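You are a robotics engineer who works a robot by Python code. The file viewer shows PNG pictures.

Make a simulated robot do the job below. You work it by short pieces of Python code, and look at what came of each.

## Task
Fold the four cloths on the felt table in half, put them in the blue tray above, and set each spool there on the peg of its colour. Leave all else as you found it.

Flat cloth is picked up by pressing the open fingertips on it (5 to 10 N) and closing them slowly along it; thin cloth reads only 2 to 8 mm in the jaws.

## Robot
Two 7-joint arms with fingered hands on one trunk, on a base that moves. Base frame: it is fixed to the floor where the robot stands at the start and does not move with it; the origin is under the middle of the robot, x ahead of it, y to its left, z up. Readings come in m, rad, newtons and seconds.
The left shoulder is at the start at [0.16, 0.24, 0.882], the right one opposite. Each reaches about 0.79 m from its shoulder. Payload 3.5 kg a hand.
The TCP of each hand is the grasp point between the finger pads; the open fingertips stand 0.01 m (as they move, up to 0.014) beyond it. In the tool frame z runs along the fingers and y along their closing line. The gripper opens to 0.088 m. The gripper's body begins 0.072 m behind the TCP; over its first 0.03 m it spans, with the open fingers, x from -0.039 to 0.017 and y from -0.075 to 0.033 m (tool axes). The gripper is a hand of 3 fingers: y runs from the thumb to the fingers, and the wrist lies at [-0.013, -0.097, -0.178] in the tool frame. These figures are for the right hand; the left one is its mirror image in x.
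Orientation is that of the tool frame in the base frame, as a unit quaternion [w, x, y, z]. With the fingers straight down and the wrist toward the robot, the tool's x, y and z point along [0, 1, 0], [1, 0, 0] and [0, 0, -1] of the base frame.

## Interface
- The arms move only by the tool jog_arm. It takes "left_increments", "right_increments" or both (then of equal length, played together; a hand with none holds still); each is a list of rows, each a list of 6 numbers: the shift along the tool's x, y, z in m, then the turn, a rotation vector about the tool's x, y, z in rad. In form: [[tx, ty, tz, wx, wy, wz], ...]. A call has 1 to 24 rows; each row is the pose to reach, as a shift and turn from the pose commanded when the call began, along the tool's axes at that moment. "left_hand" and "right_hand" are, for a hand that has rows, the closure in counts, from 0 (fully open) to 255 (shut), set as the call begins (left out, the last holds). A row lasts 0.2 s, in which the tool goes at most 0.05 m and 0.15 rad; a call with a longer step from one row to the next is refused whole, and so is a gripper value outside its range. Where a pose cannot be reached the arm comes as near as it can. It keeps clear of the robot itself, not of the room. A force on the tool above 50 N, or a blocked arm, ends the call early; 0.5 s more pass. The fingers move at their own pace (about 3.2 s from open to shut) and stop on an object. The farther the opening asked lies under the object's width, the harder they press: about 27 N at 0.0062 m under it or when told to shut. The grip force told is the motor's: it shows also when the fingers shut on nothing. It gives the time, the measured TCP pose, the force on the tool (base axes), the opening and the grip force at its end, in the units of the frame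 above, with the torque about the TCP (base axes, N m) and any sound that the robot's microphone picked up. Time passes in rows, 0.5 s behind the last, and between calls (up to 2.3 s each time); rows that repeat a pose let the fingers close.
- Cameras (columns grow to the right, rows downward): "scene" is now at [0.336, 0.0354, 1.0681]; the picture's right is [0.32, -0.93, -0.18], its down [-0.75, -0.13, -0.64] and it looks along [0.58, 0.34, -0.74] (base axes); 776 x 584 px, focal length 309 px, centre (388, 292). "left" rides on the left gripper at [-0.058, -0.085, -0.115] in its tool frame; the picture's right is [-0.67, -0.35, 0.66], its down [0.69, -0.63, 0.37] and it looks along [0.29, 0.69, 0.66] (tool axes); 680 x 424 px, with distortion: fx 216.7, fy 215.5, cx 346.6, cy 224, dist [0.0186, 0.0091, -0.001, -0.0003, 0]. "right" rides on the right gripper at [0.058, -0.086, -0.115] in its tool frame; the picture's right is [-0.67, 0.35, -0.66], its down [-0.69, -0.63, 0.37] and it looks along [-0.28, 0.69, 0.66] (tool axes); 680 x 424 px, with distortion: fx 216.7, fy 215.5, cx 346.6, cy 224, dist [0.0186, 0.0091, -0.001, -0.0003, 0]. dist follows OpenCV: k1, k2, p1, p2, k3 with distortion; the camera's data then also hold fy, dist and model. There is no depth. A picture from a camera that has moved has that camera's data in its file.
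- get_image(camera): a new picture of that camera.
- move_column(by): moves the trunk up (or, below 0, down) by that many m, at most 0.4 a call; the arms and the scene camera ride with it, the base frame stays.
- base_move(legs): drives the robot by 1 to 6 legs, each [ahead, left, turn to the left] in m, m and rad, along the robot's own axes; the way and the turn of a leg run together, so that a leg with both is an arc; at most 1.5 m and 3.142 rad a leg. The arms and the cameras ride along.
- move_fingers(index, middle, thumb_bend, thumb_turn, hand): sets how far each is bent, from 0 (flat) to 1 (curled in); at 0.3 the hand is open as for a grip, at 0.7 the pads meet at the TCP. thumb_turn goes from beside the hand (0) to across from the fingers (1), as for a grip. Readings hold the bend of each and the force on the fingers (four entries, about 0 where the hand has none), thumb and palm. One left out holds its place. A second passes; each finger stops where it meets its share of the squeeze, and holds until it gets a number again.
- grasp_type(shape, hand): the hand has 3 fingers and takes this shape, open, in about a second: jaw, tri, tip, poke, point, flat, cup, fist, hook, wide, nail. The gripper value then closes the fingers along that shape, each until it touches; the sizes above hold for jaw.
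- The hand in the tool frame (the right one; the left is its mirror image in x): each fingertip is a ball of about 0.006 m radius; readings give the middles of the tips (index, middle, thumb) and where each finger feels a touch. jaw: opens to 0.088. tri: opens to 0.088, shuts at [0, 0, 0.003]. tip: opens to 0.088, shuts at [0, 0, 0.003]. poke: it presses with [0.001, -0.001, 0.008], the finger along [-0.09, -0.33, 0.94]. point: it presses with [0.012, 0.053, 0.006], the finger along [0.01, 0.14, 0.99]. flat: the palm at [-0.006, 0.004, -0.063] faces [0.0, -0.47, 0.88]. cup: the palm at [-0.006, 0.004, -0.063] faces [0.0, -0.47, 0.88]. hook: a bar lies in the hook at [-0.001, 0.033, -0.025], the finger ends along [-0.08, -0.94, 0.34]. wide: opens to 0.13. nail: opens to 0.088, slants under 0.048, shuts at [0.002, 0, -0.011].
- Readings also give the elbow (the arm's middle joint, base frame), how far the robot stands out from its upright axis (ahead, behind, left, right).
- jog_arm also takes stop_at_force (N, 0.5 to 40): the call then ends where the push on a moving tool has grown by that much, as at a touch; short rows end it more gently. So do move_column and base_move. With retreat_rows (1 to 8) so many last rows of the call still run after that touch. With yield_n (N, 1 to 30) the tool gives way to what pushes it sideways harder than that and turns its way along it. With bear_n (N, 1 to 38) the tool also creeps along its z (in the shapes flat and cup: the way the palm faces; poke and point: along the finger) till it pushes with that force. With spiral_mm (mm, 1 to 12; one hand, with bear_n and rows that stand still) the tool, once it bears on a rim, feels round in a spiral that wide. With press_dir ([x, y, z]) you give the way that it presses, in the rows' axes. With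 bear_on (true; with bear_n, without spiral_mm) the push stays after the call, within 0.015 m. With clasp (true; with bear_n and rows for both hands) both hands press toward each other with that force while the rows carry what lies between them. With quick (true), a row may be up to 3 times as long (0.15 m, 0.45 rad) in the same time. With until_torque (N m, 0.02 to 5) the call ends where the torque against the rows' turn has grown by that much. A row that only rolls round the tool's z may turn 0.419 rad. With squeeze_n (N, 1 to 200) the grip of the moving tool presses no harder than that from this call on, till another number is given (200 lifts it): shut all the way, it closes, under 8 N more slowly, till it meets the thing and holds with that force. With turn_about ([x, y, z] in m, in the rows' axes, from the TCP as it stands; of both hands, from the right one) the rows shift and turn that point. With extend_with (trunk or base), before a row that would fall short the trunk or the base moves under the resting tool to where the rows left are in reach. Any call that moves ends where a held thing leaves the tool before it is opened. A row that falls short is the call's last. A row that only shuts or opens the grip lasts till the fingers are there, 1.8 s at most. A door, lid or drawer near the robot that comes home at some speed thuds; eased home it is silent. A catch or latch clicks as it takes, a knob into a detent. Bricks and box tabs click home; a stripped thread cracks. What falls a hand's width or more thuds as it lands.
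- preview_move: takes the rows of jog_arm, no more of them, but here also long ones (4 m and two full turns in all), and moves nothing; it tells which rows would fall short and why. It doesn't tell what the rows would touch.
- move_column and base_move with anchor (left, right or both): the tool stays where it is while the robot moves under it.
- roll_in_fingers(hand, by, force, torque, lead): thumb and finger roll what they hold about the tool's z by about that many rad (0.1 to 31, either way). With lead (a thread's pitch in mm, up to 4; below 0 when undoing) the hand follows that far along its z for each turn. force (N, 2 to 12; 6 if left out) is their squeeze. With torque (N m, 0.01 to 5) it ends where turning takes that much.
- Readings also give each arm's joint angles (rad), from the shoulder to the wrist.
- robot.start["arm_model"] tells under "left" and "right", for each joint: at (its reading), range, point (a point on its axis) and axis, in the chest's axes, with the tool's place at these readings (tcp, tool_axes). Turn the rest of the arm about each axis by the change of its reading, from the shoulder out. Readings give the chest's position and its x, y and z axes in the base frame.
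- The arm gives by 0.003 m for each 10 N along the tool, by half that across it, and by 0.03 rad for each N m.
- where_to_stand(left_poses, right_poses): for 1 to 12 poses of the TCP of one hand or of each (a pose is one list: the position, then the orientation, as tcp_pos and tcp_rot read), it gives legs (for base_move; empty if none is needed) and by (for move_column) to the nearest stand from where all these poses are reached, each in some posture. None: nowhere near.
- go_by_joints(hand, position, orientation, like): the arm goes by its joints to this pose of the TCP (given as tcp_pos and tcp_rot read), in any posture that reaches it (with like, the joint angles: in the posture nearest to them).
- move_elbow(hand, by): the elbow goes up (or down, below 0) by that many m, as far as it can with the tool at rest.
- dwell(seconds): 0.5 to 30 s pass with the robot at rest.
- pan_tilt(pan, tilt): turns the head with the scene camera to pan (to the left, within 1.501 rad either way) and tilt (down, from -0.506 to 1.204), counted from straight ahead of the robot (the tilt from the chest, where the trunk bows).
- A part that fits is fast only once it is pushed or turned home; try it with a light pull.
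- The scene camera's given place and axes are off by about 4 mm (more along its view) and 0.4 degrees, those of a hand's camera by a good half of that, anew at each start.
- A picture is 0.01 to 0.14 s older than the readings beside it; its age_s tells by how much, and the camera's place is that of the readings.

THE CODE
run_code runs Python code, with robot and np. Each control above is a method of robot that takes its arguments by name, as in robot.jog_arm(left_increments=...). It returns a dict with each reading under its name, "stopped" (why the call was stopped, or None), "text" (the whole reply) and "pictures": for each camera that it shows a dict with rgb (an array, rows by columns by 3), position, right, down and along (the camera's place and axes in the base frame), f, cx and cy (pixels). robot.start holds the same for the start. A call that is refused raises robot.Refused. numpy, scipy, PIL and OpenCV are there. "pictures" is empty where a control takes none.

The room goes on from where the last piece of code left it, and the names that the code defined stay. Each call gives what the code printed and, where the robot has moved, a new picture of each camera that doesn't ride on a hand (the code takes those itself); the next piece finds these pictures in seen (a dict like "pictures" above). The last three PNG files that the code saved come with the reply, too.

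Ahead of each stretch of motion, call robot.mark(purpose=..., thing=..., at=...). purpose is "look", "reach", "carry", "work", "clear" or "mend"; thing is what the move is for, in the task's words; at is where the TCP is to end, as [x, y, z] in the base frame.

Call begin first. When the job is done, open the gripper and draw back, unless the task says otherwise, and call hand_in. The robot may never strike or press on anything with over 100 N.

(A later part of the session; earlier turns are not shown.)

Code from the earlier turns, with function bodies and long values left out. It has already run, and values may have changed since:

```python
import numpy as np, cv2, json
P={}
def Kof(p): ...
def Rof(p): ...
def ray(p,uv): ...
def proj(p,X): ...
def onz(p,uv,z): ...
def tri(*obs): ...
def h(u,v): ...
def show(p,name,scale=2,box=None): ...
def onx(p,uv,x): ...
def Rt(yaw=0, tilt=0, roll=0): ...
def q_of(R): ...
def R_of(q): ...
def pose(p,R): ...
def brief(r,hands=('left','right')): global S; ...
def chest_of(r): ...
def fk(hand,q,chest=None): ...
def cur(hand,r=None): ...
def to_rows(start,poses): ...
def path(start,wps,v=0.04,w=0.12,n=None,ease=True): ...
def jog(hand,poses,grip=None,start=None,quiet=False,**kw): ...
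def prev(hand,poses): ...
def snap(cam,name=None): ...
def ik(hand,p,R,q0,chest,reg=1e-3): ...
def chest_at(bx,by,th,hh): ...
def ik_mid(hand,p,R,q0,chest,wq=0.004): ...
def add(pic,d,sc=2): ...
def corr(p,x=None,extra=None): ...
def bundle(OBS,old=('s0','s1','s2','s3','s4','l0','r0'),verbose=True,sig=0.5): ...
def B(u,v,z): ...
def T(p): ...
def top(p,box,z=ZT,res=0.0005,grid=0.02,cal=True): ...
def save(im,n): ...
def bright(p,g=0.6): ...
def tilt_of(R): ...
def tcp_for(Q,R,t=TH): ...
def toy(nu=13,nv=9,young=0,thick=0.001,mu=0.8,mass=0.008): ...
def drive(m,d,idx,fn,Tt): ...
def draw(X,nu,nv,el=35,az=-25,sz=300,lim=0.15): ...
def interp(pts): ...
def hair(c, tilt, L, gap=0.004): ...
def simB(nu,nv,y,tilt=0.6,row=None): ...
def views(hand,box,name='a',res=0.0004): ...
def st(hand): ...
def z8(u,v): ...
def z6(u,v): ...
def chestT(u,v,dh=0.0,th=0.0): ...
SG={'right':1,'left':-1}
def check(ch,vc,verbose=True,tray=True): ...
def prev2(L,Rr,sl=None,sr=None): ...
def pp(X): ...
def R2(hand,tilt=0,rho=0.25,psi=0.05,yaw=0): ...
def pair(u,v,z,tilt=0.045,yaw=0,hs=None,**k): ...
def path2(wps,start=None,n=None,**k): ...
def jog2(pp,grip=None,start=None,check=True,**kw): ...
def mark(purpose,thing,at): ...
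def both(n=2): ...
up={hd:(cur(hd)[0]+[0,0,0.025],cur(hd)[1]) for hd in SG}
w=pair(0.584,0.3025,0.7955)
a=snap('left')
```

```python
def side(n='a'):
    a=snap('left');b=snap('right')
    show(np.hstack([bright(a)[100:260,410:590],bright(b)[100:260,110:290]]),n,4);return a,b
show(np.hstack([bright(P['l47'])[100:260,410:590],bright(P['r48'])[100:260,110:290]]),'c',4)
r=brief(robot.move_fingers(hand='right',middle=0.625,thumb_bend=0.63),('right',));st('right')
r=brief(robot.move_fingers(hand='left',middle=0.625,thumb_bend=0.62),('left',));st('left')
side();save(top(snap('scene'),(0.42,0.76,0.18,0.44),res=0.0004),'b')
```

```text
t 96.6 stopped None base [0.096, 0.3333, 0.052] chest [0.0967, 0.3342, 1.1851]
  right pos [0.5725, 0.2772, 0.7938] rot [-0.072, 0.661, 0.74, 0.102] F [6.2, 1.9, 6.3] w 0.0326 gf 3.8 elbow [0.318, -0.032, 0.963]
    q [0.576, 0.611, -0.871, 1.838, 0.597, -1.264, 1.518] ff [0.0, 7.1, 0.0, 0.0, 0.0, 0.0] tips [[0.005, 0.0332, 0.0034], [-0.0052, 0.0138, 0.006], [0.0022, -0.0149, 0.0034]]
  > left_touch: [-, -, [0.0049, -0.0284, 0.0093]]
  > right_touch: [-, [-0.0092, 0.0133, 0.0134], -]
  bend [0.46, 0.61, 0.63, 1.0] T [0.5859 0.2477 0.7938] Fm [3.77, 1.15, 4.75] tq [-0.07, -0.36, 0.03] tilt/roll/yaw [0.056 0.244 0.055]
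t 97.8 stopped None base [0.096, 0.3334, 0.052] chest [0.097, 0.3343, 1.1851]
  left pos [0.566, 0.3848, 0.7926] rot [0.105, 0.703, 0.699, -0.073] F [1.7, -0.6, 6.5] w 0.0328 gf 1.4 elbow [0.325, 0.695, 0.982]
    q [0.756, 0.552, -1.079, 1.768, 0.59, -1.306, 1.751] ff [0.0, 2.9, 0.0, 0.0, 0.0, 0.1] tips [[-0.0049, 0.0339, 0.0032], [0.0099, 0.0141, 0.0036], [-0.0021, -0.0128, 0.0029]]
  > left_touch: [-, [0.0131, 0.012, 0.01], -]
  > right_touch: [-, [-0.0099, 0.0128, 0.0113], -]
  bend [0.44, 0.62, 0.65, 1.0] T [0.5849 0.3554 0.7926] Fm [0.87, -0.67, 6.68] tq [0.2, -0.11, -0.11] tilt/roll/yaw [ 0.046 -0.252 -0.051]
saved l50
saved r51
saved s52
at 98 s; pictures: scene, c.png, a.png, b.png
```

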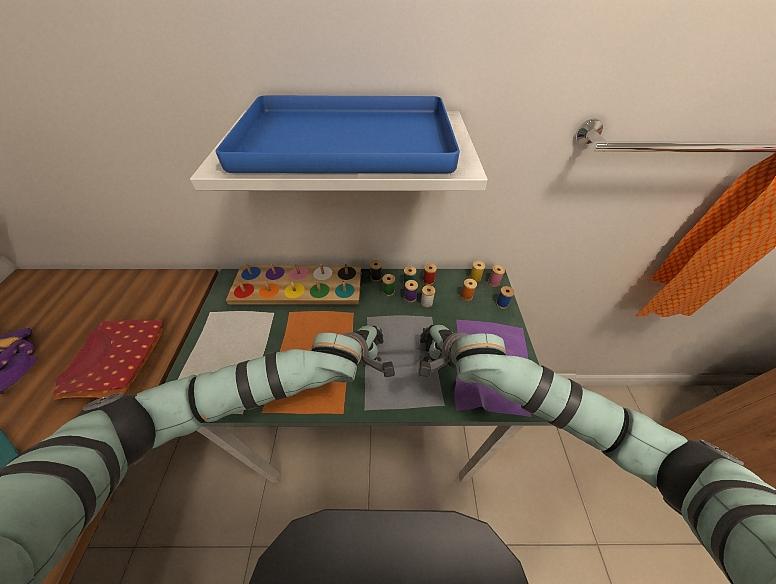

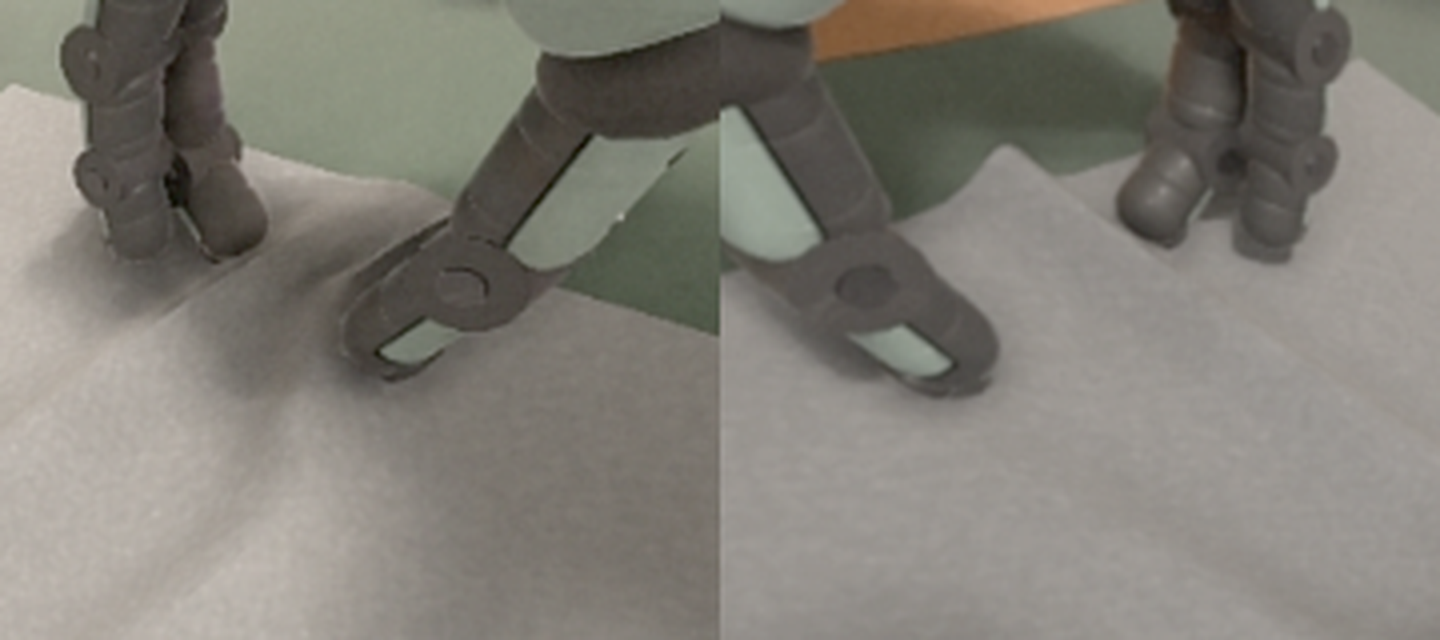

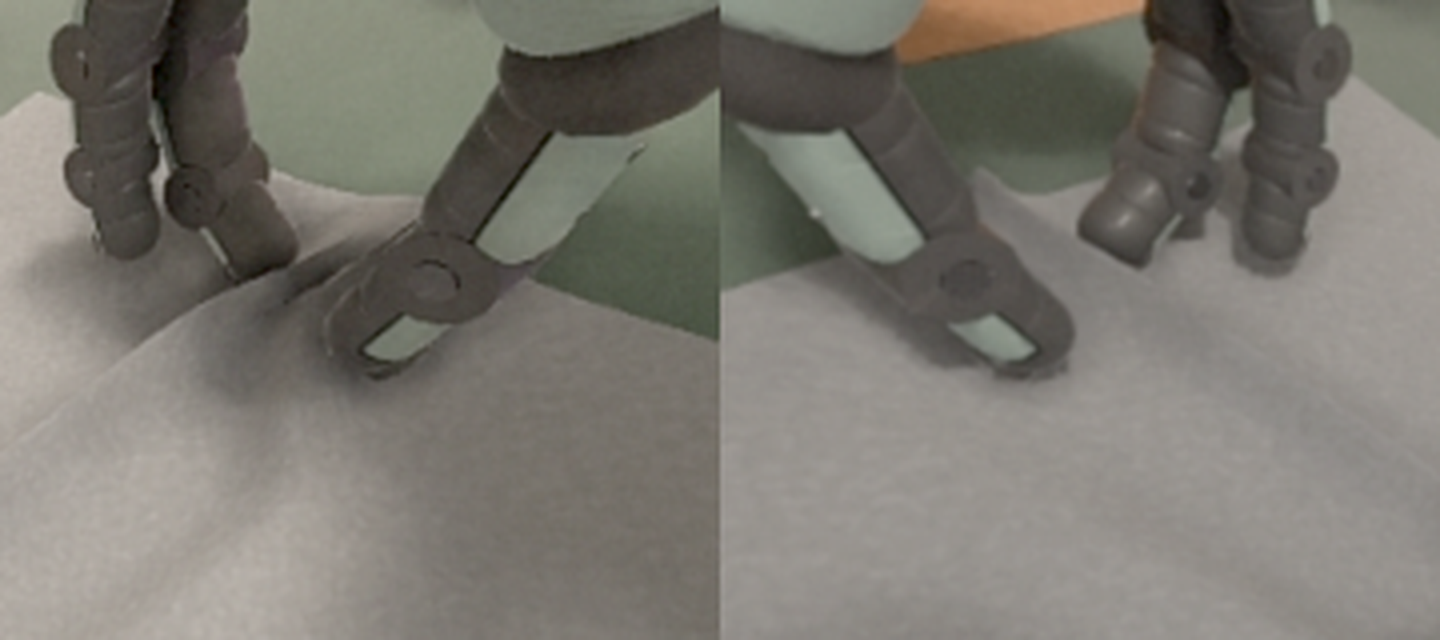

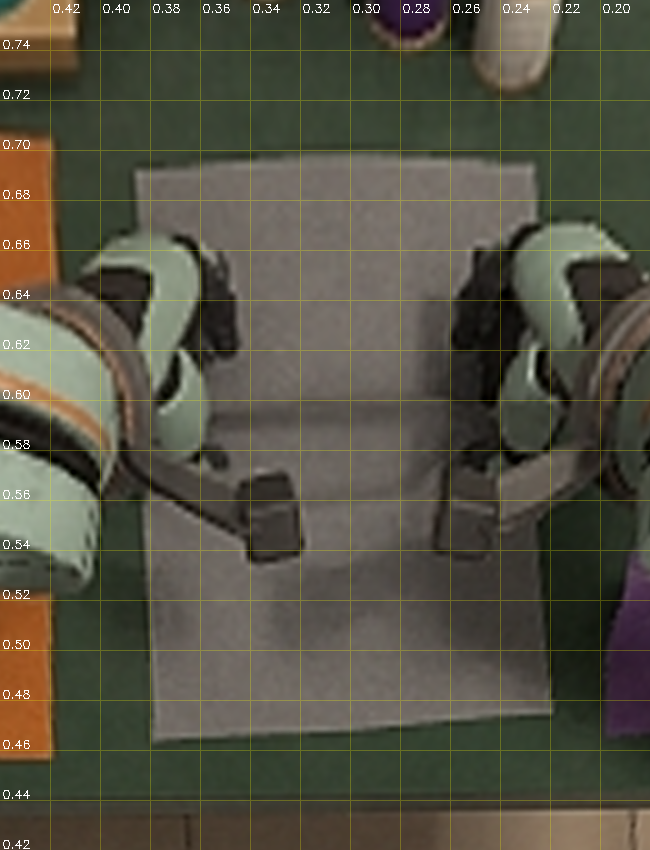

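```python
for hd in('right','left'):
    r=brief(robot.move_fingers(hand=hd,index=0.64,thumb_bend=0.69),(hd,));st(hd)
side('c')
for hd in('right','left'):
    r=brief(robot.move_fingers(hand=hd,index=0.72,thumb_bend=0.75),(hd,));st(hd)
side('a');
```

```text
t 99.4 stopped None base [0.096, 0.3334, 0.052] chest [0.0965, 0.3346, 1.185]
  right pos [0.5722, 0.2778, 0.7935] rot [-0.074, 0.661, 0.739, 0.101] F [5.2, 2.8, 5.6] w 0.0064 gf 3.1 elbow [0.318, -0.032, 0.963]
    q [0.578, 0.611, -0.873, 1.838, 0.599, -1.264, 1.517] ff [0.0, 6.4, 0.1, 0.0, 0.0, 0.0] tips [[0.0054, 0.0117, 0.0044], [-0.0067, 0.0136, 0.0052], [0.0026, -0.0084, 0.0029]]
  > left_touch: [-, [0.0112, 0.0191, 0.0093], [0.0031, -0.0137, 0.0099]]
  > right_touch: [-, [-0.0099, 0.0119, 0.0115], -]
  bend [0.64, 0.62, 0.69, 1.0] T [0.5856 0.2483 0.7935] Fm [5.64, 2.94, 5.72] tq [-0.07, -0.33, 0.03] tilt/roll/yaw [0.052 0.246 0.054]
t 100.4 stopped None base [0.0961, 0.3333, 0.052] chest [0.0967, 0.3342, 1.1851]
  left pos [0.5657, 0.3846, 0.7929] rot [0.106, 0.703, 0.699, -0.073] F [1.5, -1.4, 8.1] w 0.0064 gf 2.2 elbow [0.325, 0.695, 0.982]
    q [0.756, 0.552, -1.079, 1.768, 0.59, -1.306, 1.751] ff [0.0, 4.3, 0.0, 0.0, 0.0, 0.0] tips [[-0.0055, 0.013, 0.0034], [0.0089, 0.0199, 0.0037], [-0.0031, -0.0086, 0.0031]]
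  > left_touch: [-, [0.0132, 0.0185, 0.0108], -]
  > right_touch: [-, [-0.0102, 0.0114, 0.0117], -]
  bend [0.63, 0.57, 0.69, 1.0] T [0.5846 0.3553 0.7929] Fm [0.83, -1.07, 7.64] tq [0.16, -0.07, -0.18] tilt/roll/yaw [ 0.047 -0.254 -0.051]
saved l53
saved r54
t 101.3 stopped None base [0.096, 0.3334, 0.052] chest [0.0966, 0.3342, 1.1851]
  right pos [0.572, 0.2778, 0.7936] rot [-0.073, 0.661, 0.739, 0.102] F [5.3, 3.2, 5.8] w 0.0 gf 2.8 elbow [0.318, -0.032, 0.963]
    q [0.576, 0.611, -0.873, 1.838, 0.599, -1.262, 1.517] ff [0.1, 5.9, 0.0, 0.0, 0.1, 0.0] tips [[0.0042, 0.0058, 0.0028], [-0.0067, 0.0136, 0.0052], [0.0027, -0.0035, 0.0024]]
  > left_touch: [-, [0.0131, 0.0189, 0.0112], -]
  > right_touch: [-, [-0.0098, 0.0125, 0.0123], -]
  bend [0.7, 0.62, 0.72, 1.0] T [0.5854 0.2483 0.7936] Fm [5.35, 3.26, 5.76] tq [-0.05, -0.33, 0.04] tilt/roll/yaw [0.054 0.245 0.054]
t 102.2 stopped None base [0.096, 0.3334, 0.052] chest [0.0966, 0.3343, 1.1851]
  left pos [0.5657, 0.3848, 0.7929] rot [0.105, 0.703, 0.699, -0.073] F [1.4, -1.1, 8.1] w 0.0 gf 1.1 elbow [0.325, 0.695, 0.982]
    q [0.756, 0.552, -1.079, 1.768, 0.59, -1.306, 1.751] ff [0.0, 2.6, 0.0, 0.0, 0.0, 0.0] tips [[-0.0055, 0.007, 0.0027], [0.0089, 0.0182, 0.0036], [-0.0039, -0.0037, 0.0009]]
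  > left_touch: [-, [0.0129, 0.0177, 0.0115], -]
  > right_touch: [-, [-0.0102, 0.0111, 0.0117], -]
  bend [0.69, 0.58, 0.73, 1.0] T [0.5846 0.3555 0.7929] Fm [1.66, -1.19, 8.11] tq [0.15, -0.01, -0.16] tilt/roll/yaw [ 0.046 -0.252 -0.051]
saved l55
saved r56
at 102 s; pictures: scene, c.png, a.png
```

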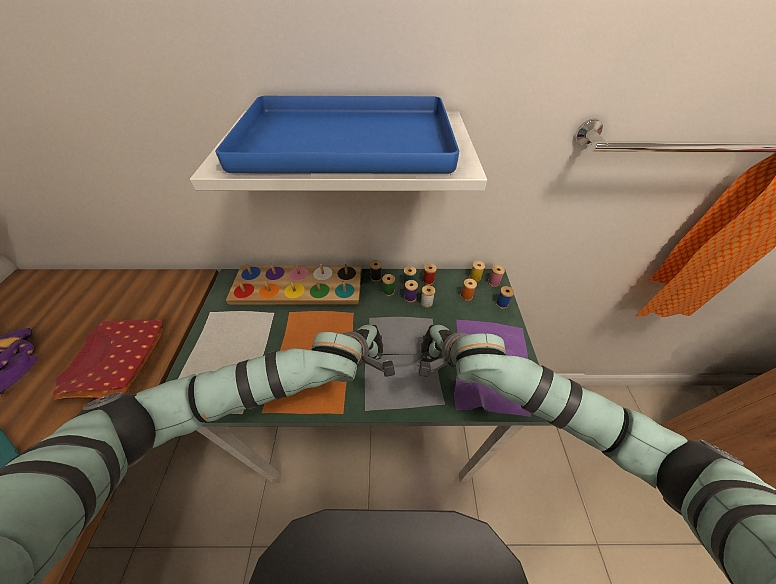

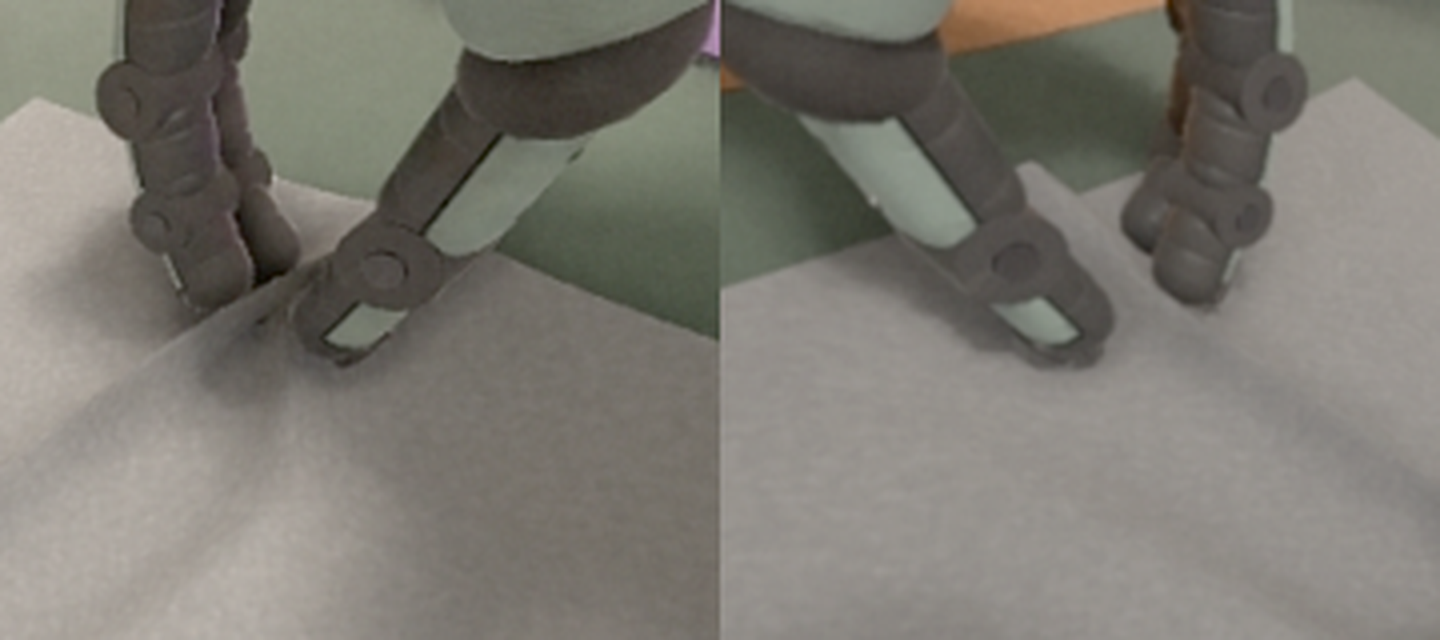

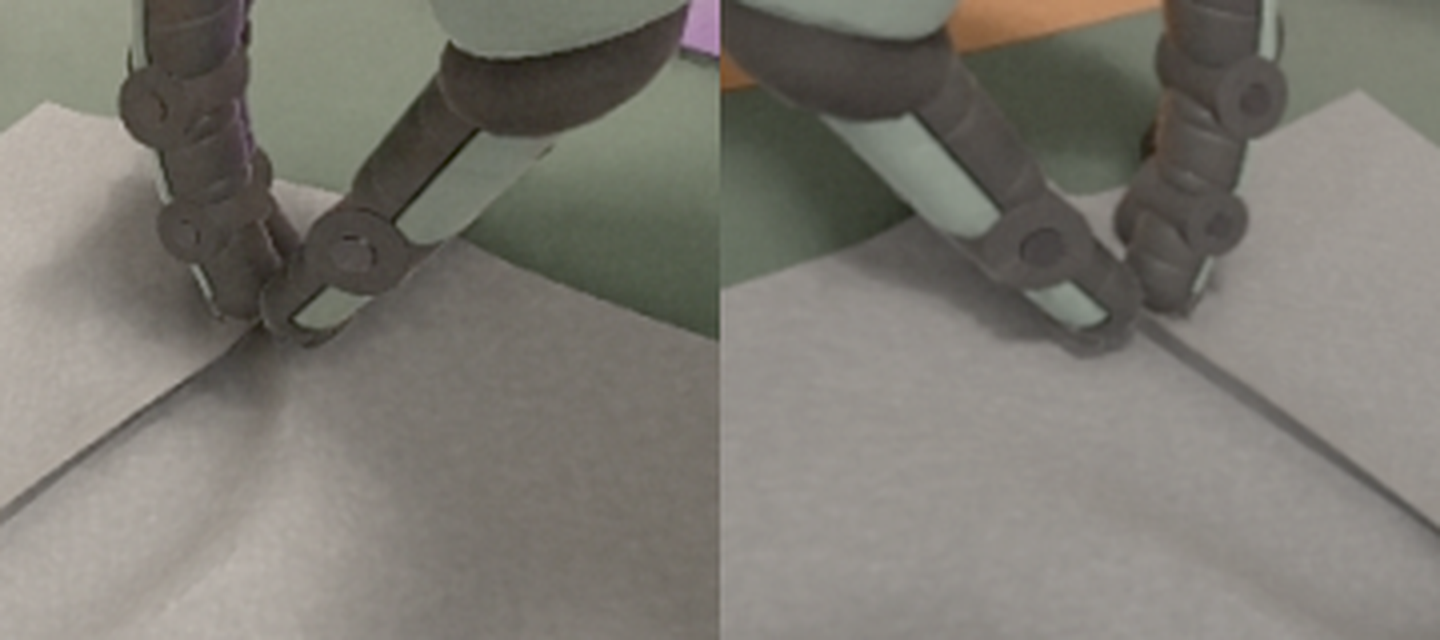

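```python
up={hd:(cur(hd)[0]+[0,0,0.018],cur(hd)[1]) for hd in SG}
mark("work","grey cloth",up['right'][0])
r=jog2(path2([up],n=5))
both();save(top(snap('scene'),(0.42,0.76,-0.02,0.44),res=0.0004),'b')
```

```text
t 103.4 stopped stopped in row 5 (right hand): the held thing left the tool; the commanded pose is now the measured one base [0.096, 0.3334, 0.052] chest [0.0975, 0.3344, 1.185]
  left pos [0.5653, 0.3851, 0.8073] rot [0.103, 0.703, 0.7, -0.074] F [0.4, 0.2, 0.3] w 0.0 gf 0.1 elbow [0.328, 0.697, 0.986]
    q [0.764, 0.562, -1.058, 1.808, 0.637, -1.358, 1.758] ff [0.1, 0.1, 0.0, 0.1, 0.0, 0.0] tips [[-0.0055, 0.007, 0.0027], [0.0108, 0.0186, 0.0045], [-0.0038, -0.0032, 0.0028]]
  right pos [0.5705, 0.278, 0.8067] rot [-0.076, 0.662, 0.739, 0.099] F [0.8, 0.4, -2.2] w 0.0 gf 0.1 elbow [0.32, -0.034, 0.966]
    q [0.585, 0.62, -0.855, 1.878, 0.642, -1.319, 1.529] ff [0.1, 0.0, 0.0, 0.1, 0.1, 0.0] tips [[0.0042, 0.0058, 0.0028], [-0.0074, 0.006, 0.0039], [0.0038, -0.004, 0.001]]
  > left joints allow a turn about the tool's z of: [4.363, -1.396]
  > right joints allow a turn about the tool's z of: [1.396, -0.873]
  > stopped in row 5 (right hand): the held thing left the tool; the commanded pose is now the measured one
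  bend [0.7, 0.58, 0.73, 1.0] T [0.5842 0.3558 0.8073] Fm None tq [0.04, 0.04, -0.14] tilt/roll/yaw [ 0.041 -0.251 -0.05 ]
  bend [0.7, 0.68, 0.73, 1.0] T [0.5839 0.2486 0.8067] Fm None tq [0.12, -0.31, 0.01] tilt/roll/yaw [0.046 0.246 0.053]
saved l57
saved r58
saved s59
at 104 s; pictures: scene, a.png, b.png
```

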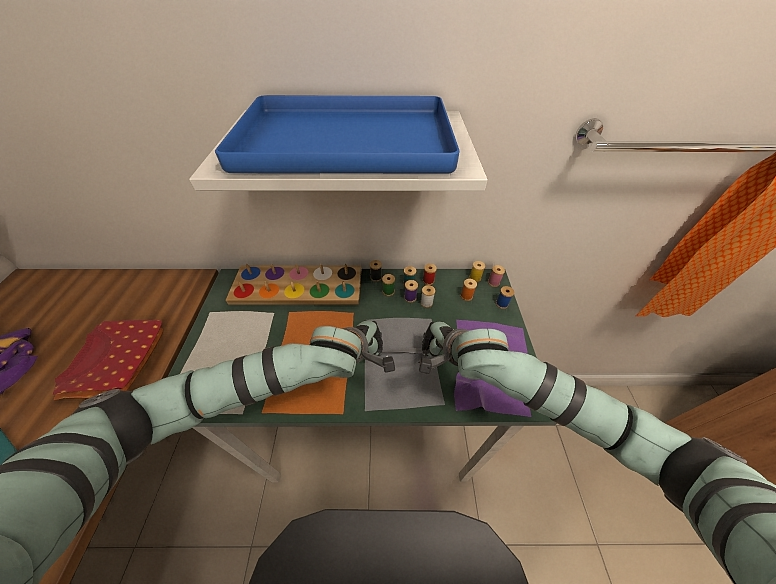

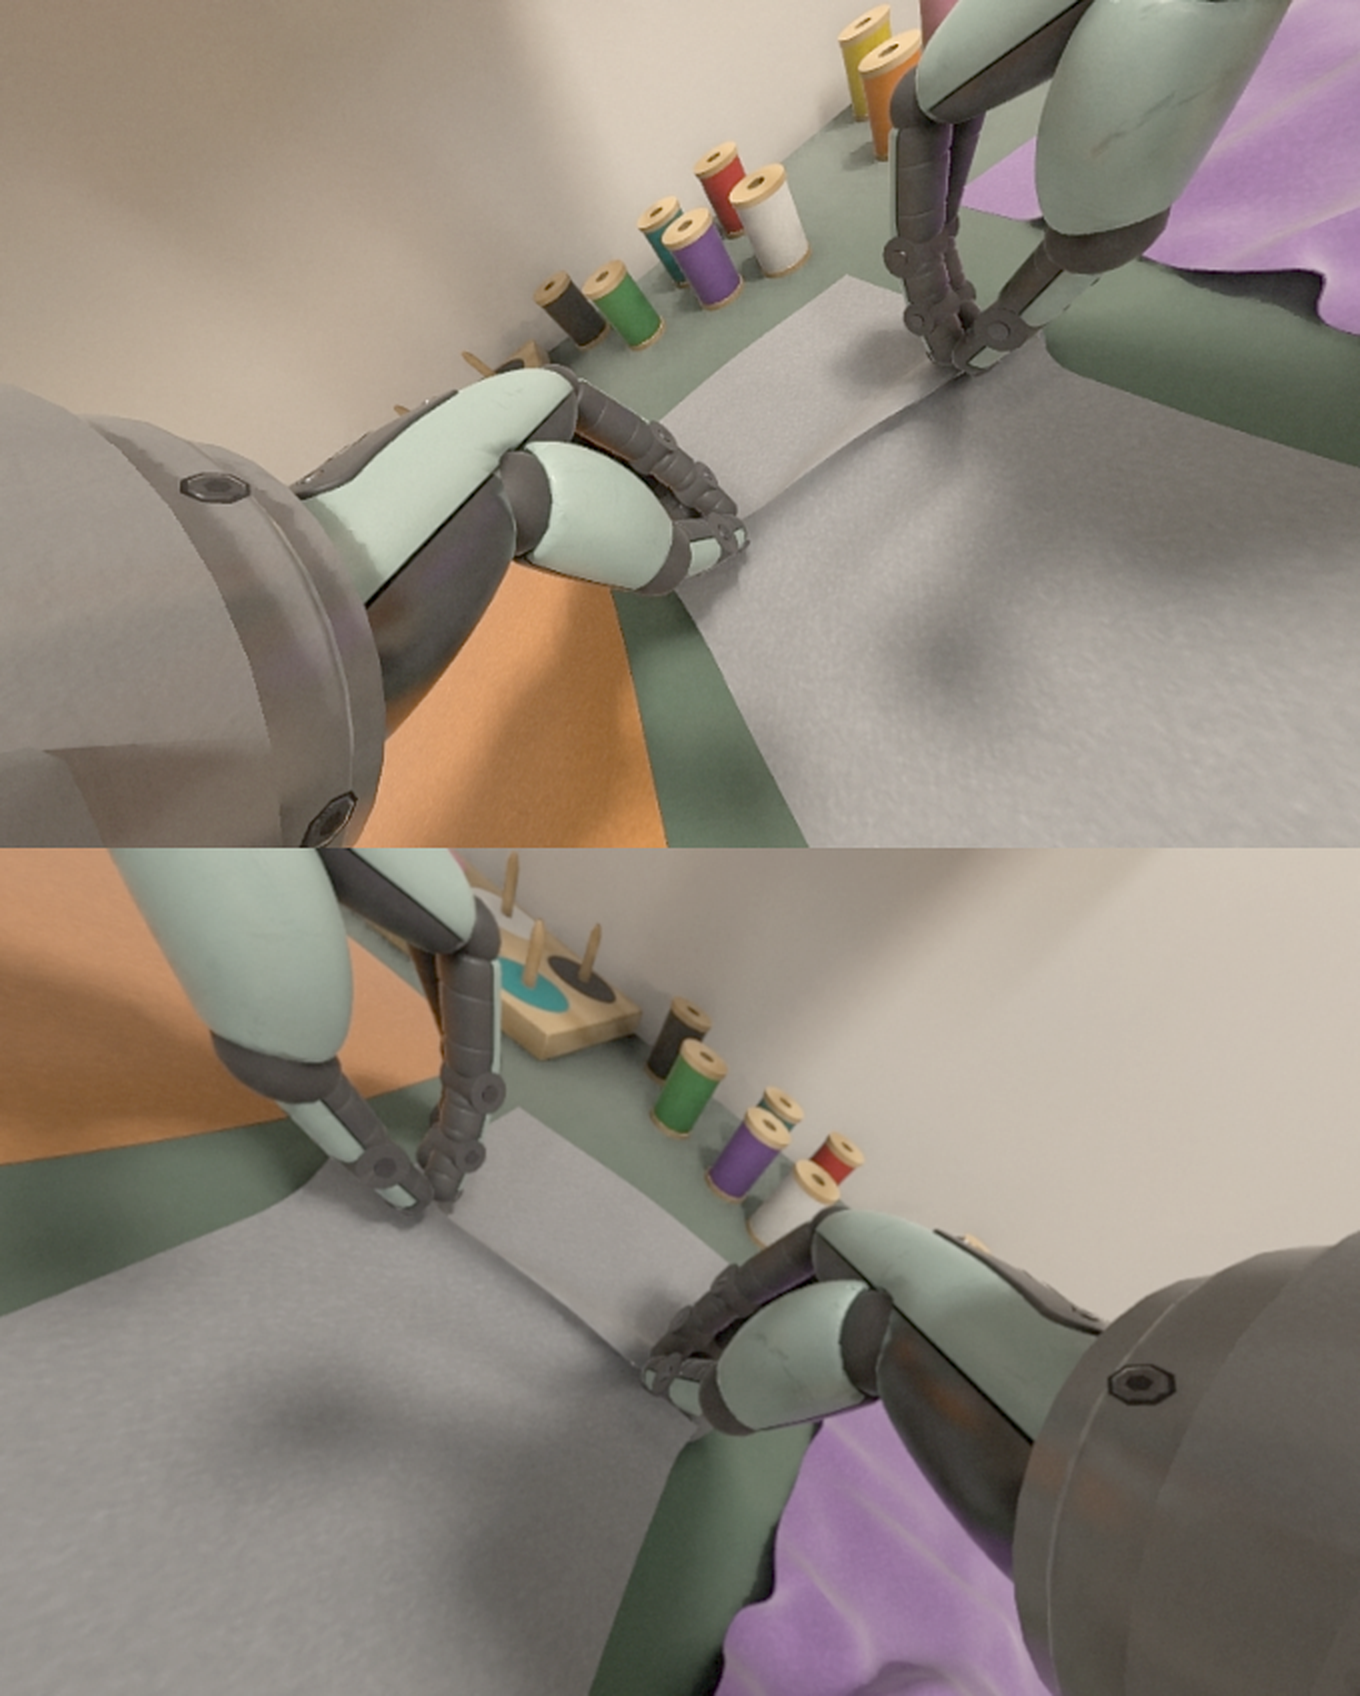

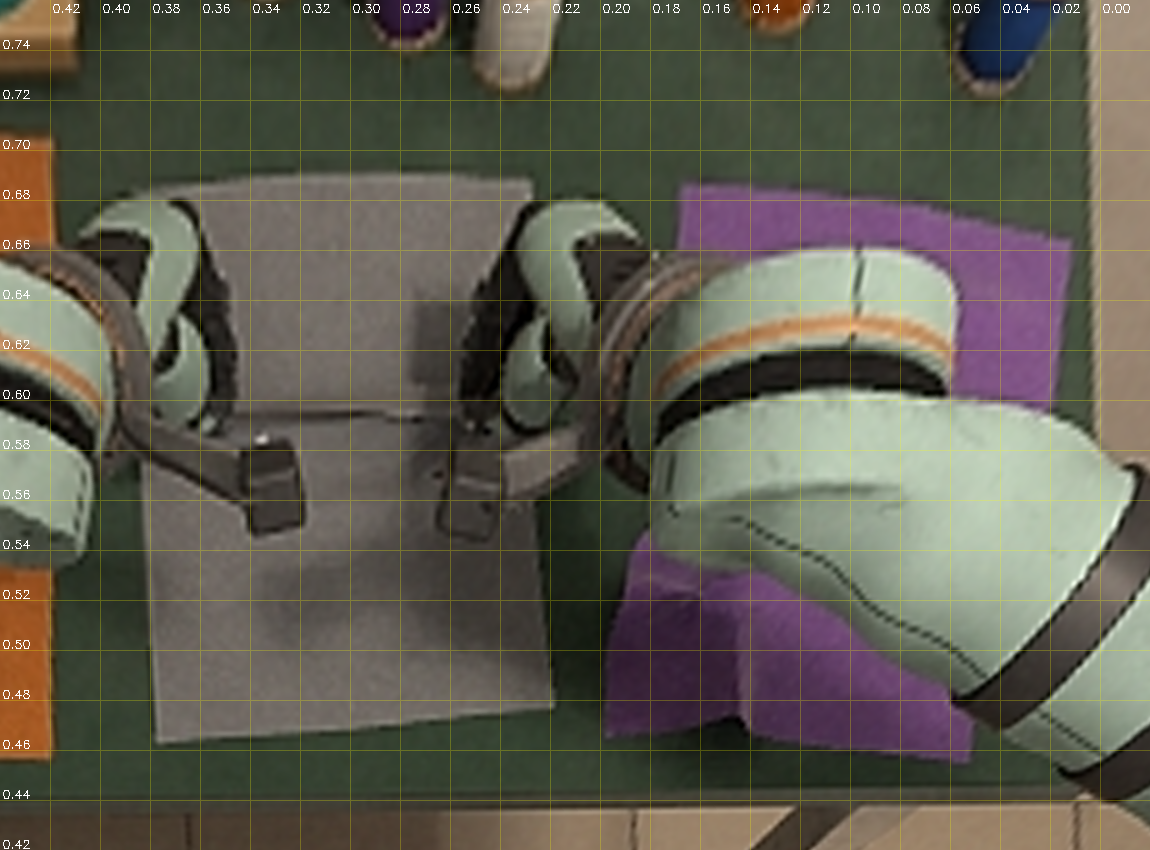

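```python
show(np.hstack([bright(P['l57'])[110:250,420:560],bright(P['r58'])[110:250,130:270]]),'a',5)
show(np.hstack([bright(P['l57'])[220:320,320:420],bright(P['r58'])[220:320,280:380]]),'b',7)
print(S['text'].split('left_tcp_rot')[1].split('trunk')[0])
```

```text
: [0.103, 0.703, 0.7, -0.074]
left_force: [0.4, 0.2, 0.3]
left_wrist_torque: [0.04, 0.04, -0.14]
left_gripper_width: 0.0
left_grip_force: 0.1
left_shape: fingers
left_bend: [0.7, 0.58, 0.73, 1.0]
left_finger forces: [0.1, 0.1, 0.0, 0.1, 0.0, 0.0]
left_fingertips: [[-0.0055, 0.007, 0.0027], [0.0108, 0.0186, 0.0045], [-0.0038, -0.0032, 0.0028]]
left_joint angles: [0.764, 0.562, -1.058, 1.808, 0.637, -1.358, 1.758]
left_elbow: [0.328, 0.697, 0.986]
right_tcp_pos: [0.5705, 0.278, 0.8067]
right_tcp_rot: [-0.076, 0.662, 0.739, 0.099]
right_force: [0.8, 0.4, -2.2]
right_wrist_torque: [0.12, -0.31, 0.01]
right_gripper_width: 0.0
right_grip_force: 0.1
right_shape: fingers
right_bend: [0.7, 0.68, 0.73, 1.0]
right_finger forces: [0.1, 0.0, 0.0, 0.1, 0.1, 0.0]
right_fingertips: [[0.0042, 0.0058, 0.0028], [-0.0074, 0.006, 0.0039], [0.0038, -0.004, 0.001]]
right_joint angles: [0.585, 0.62, -0.855, 1.878, 0.642, -1.319, 1.529]
right_elbow: [0.32, -0.034, 0.966]
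left joints allow a turn about the tool's z of: [4.363, -1.396]
right joints allow a turn about the tool's z of: [1.396, -0.873]
at 104 s; pictures: a.png, b.png
```

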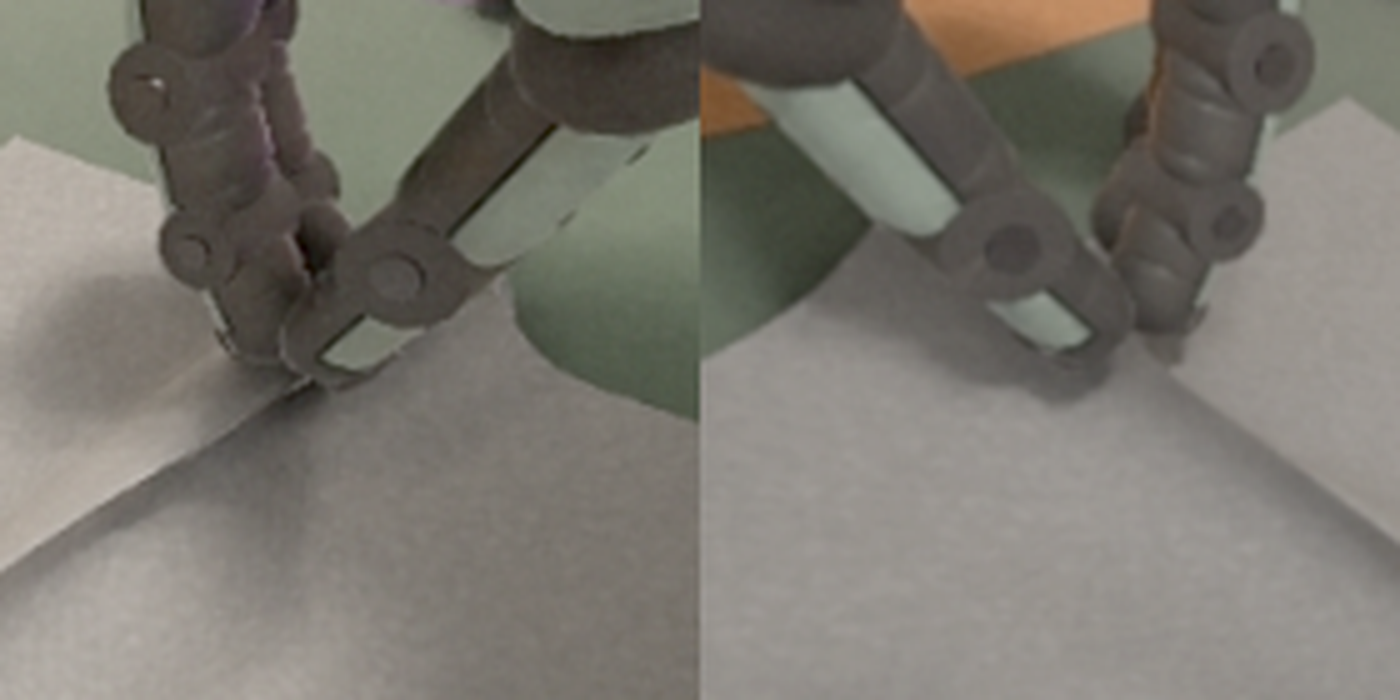

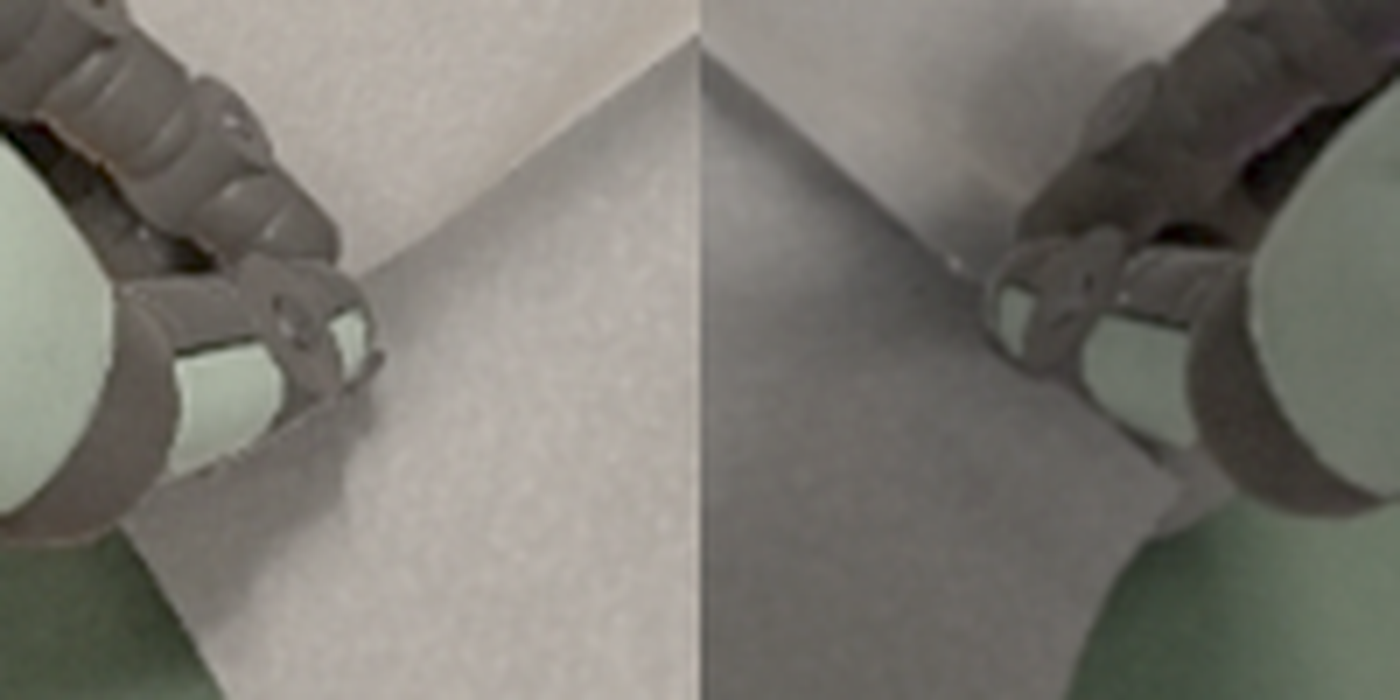

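```python
def shifted(d,base=None):
    base=base or {hd:cur(hd) for hd in SG}
    return {hd:(base[hd][0]+B(*d),base[hd][1]) for hd in SG}
w=shifted((-0.008,0,0.125))
mark("work","grey cloth",w['right'][0])
r=jog2(path2([w],n=12))
both();pz=snap('scene');show(bright(pz),'b',4,(290,220,530,440))
```

```text
t 107.1 stopped None base [0.096, 0.3334, 0.052] chest [0.0978, 0.3344, 1.1849]
  left pos [0.5572, 0.3848, 0.9321] rot [0.103, 0.703, 0.7, -0.075] F [-0.9, -0.6, 0.4] w 0.0 gf 0.1 elbow [0.36, 0.704, 1.027]
    q [0.909, 0.614, -0.897, 2.065, 1.016, -1.768, 1.895] ff [0.0, 0.0, 0.0, 0.0, 0.0, 0.0] tips [[-0.005, 0.0058, 0.0031], [0.0108, 0.0186, 0.0045], [-0.0035, -0.003, 0.0016]]
  right pos [0.5625, 0.2775, 0.9316] rot [-0.077, 0.662, 0.739, 0.099] F [1.3, 2.7, -1.9] w 0.0 gf 0.0 elbow [0.359, -0.0399, 1.005]
    q [0.737, 0.681, -0.714, 2.138, 1.026, -1.751, 1.71] ff [0.0, 0.0, 0.0, 0.0, 0.1, 0.0] tips [[0.0042, 0.0058, 0.0028], [-0.0074, 0.006, 0.0039], [0.0038, -0.004, 0.001]]
  > left joints allow a turn about the tool's z of: [5.411, -0.698]
  > right joints allow a turn about the tool's z of: [0.698, -5.236]
  bend [0.7, 0.58, 0.73, 1.0] T [0.5761 0.3559 0.9321] Fm None tq [0.22, 0.03, -0.04] tilt/roll/yaw [ 0.04  -0.252 -0.05 ]
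  bend [0.7, 0.68, 0.73, 1.0] T [0.5759 0.2485 0.9316] Fm None tq [-0.04, -0.16, -0.03] tilt/roll/yaw [0.044 0.247 0.053]
saved l60
saved r61
saved s62
at 107 s; pictures: scene, a.png, b.png
```

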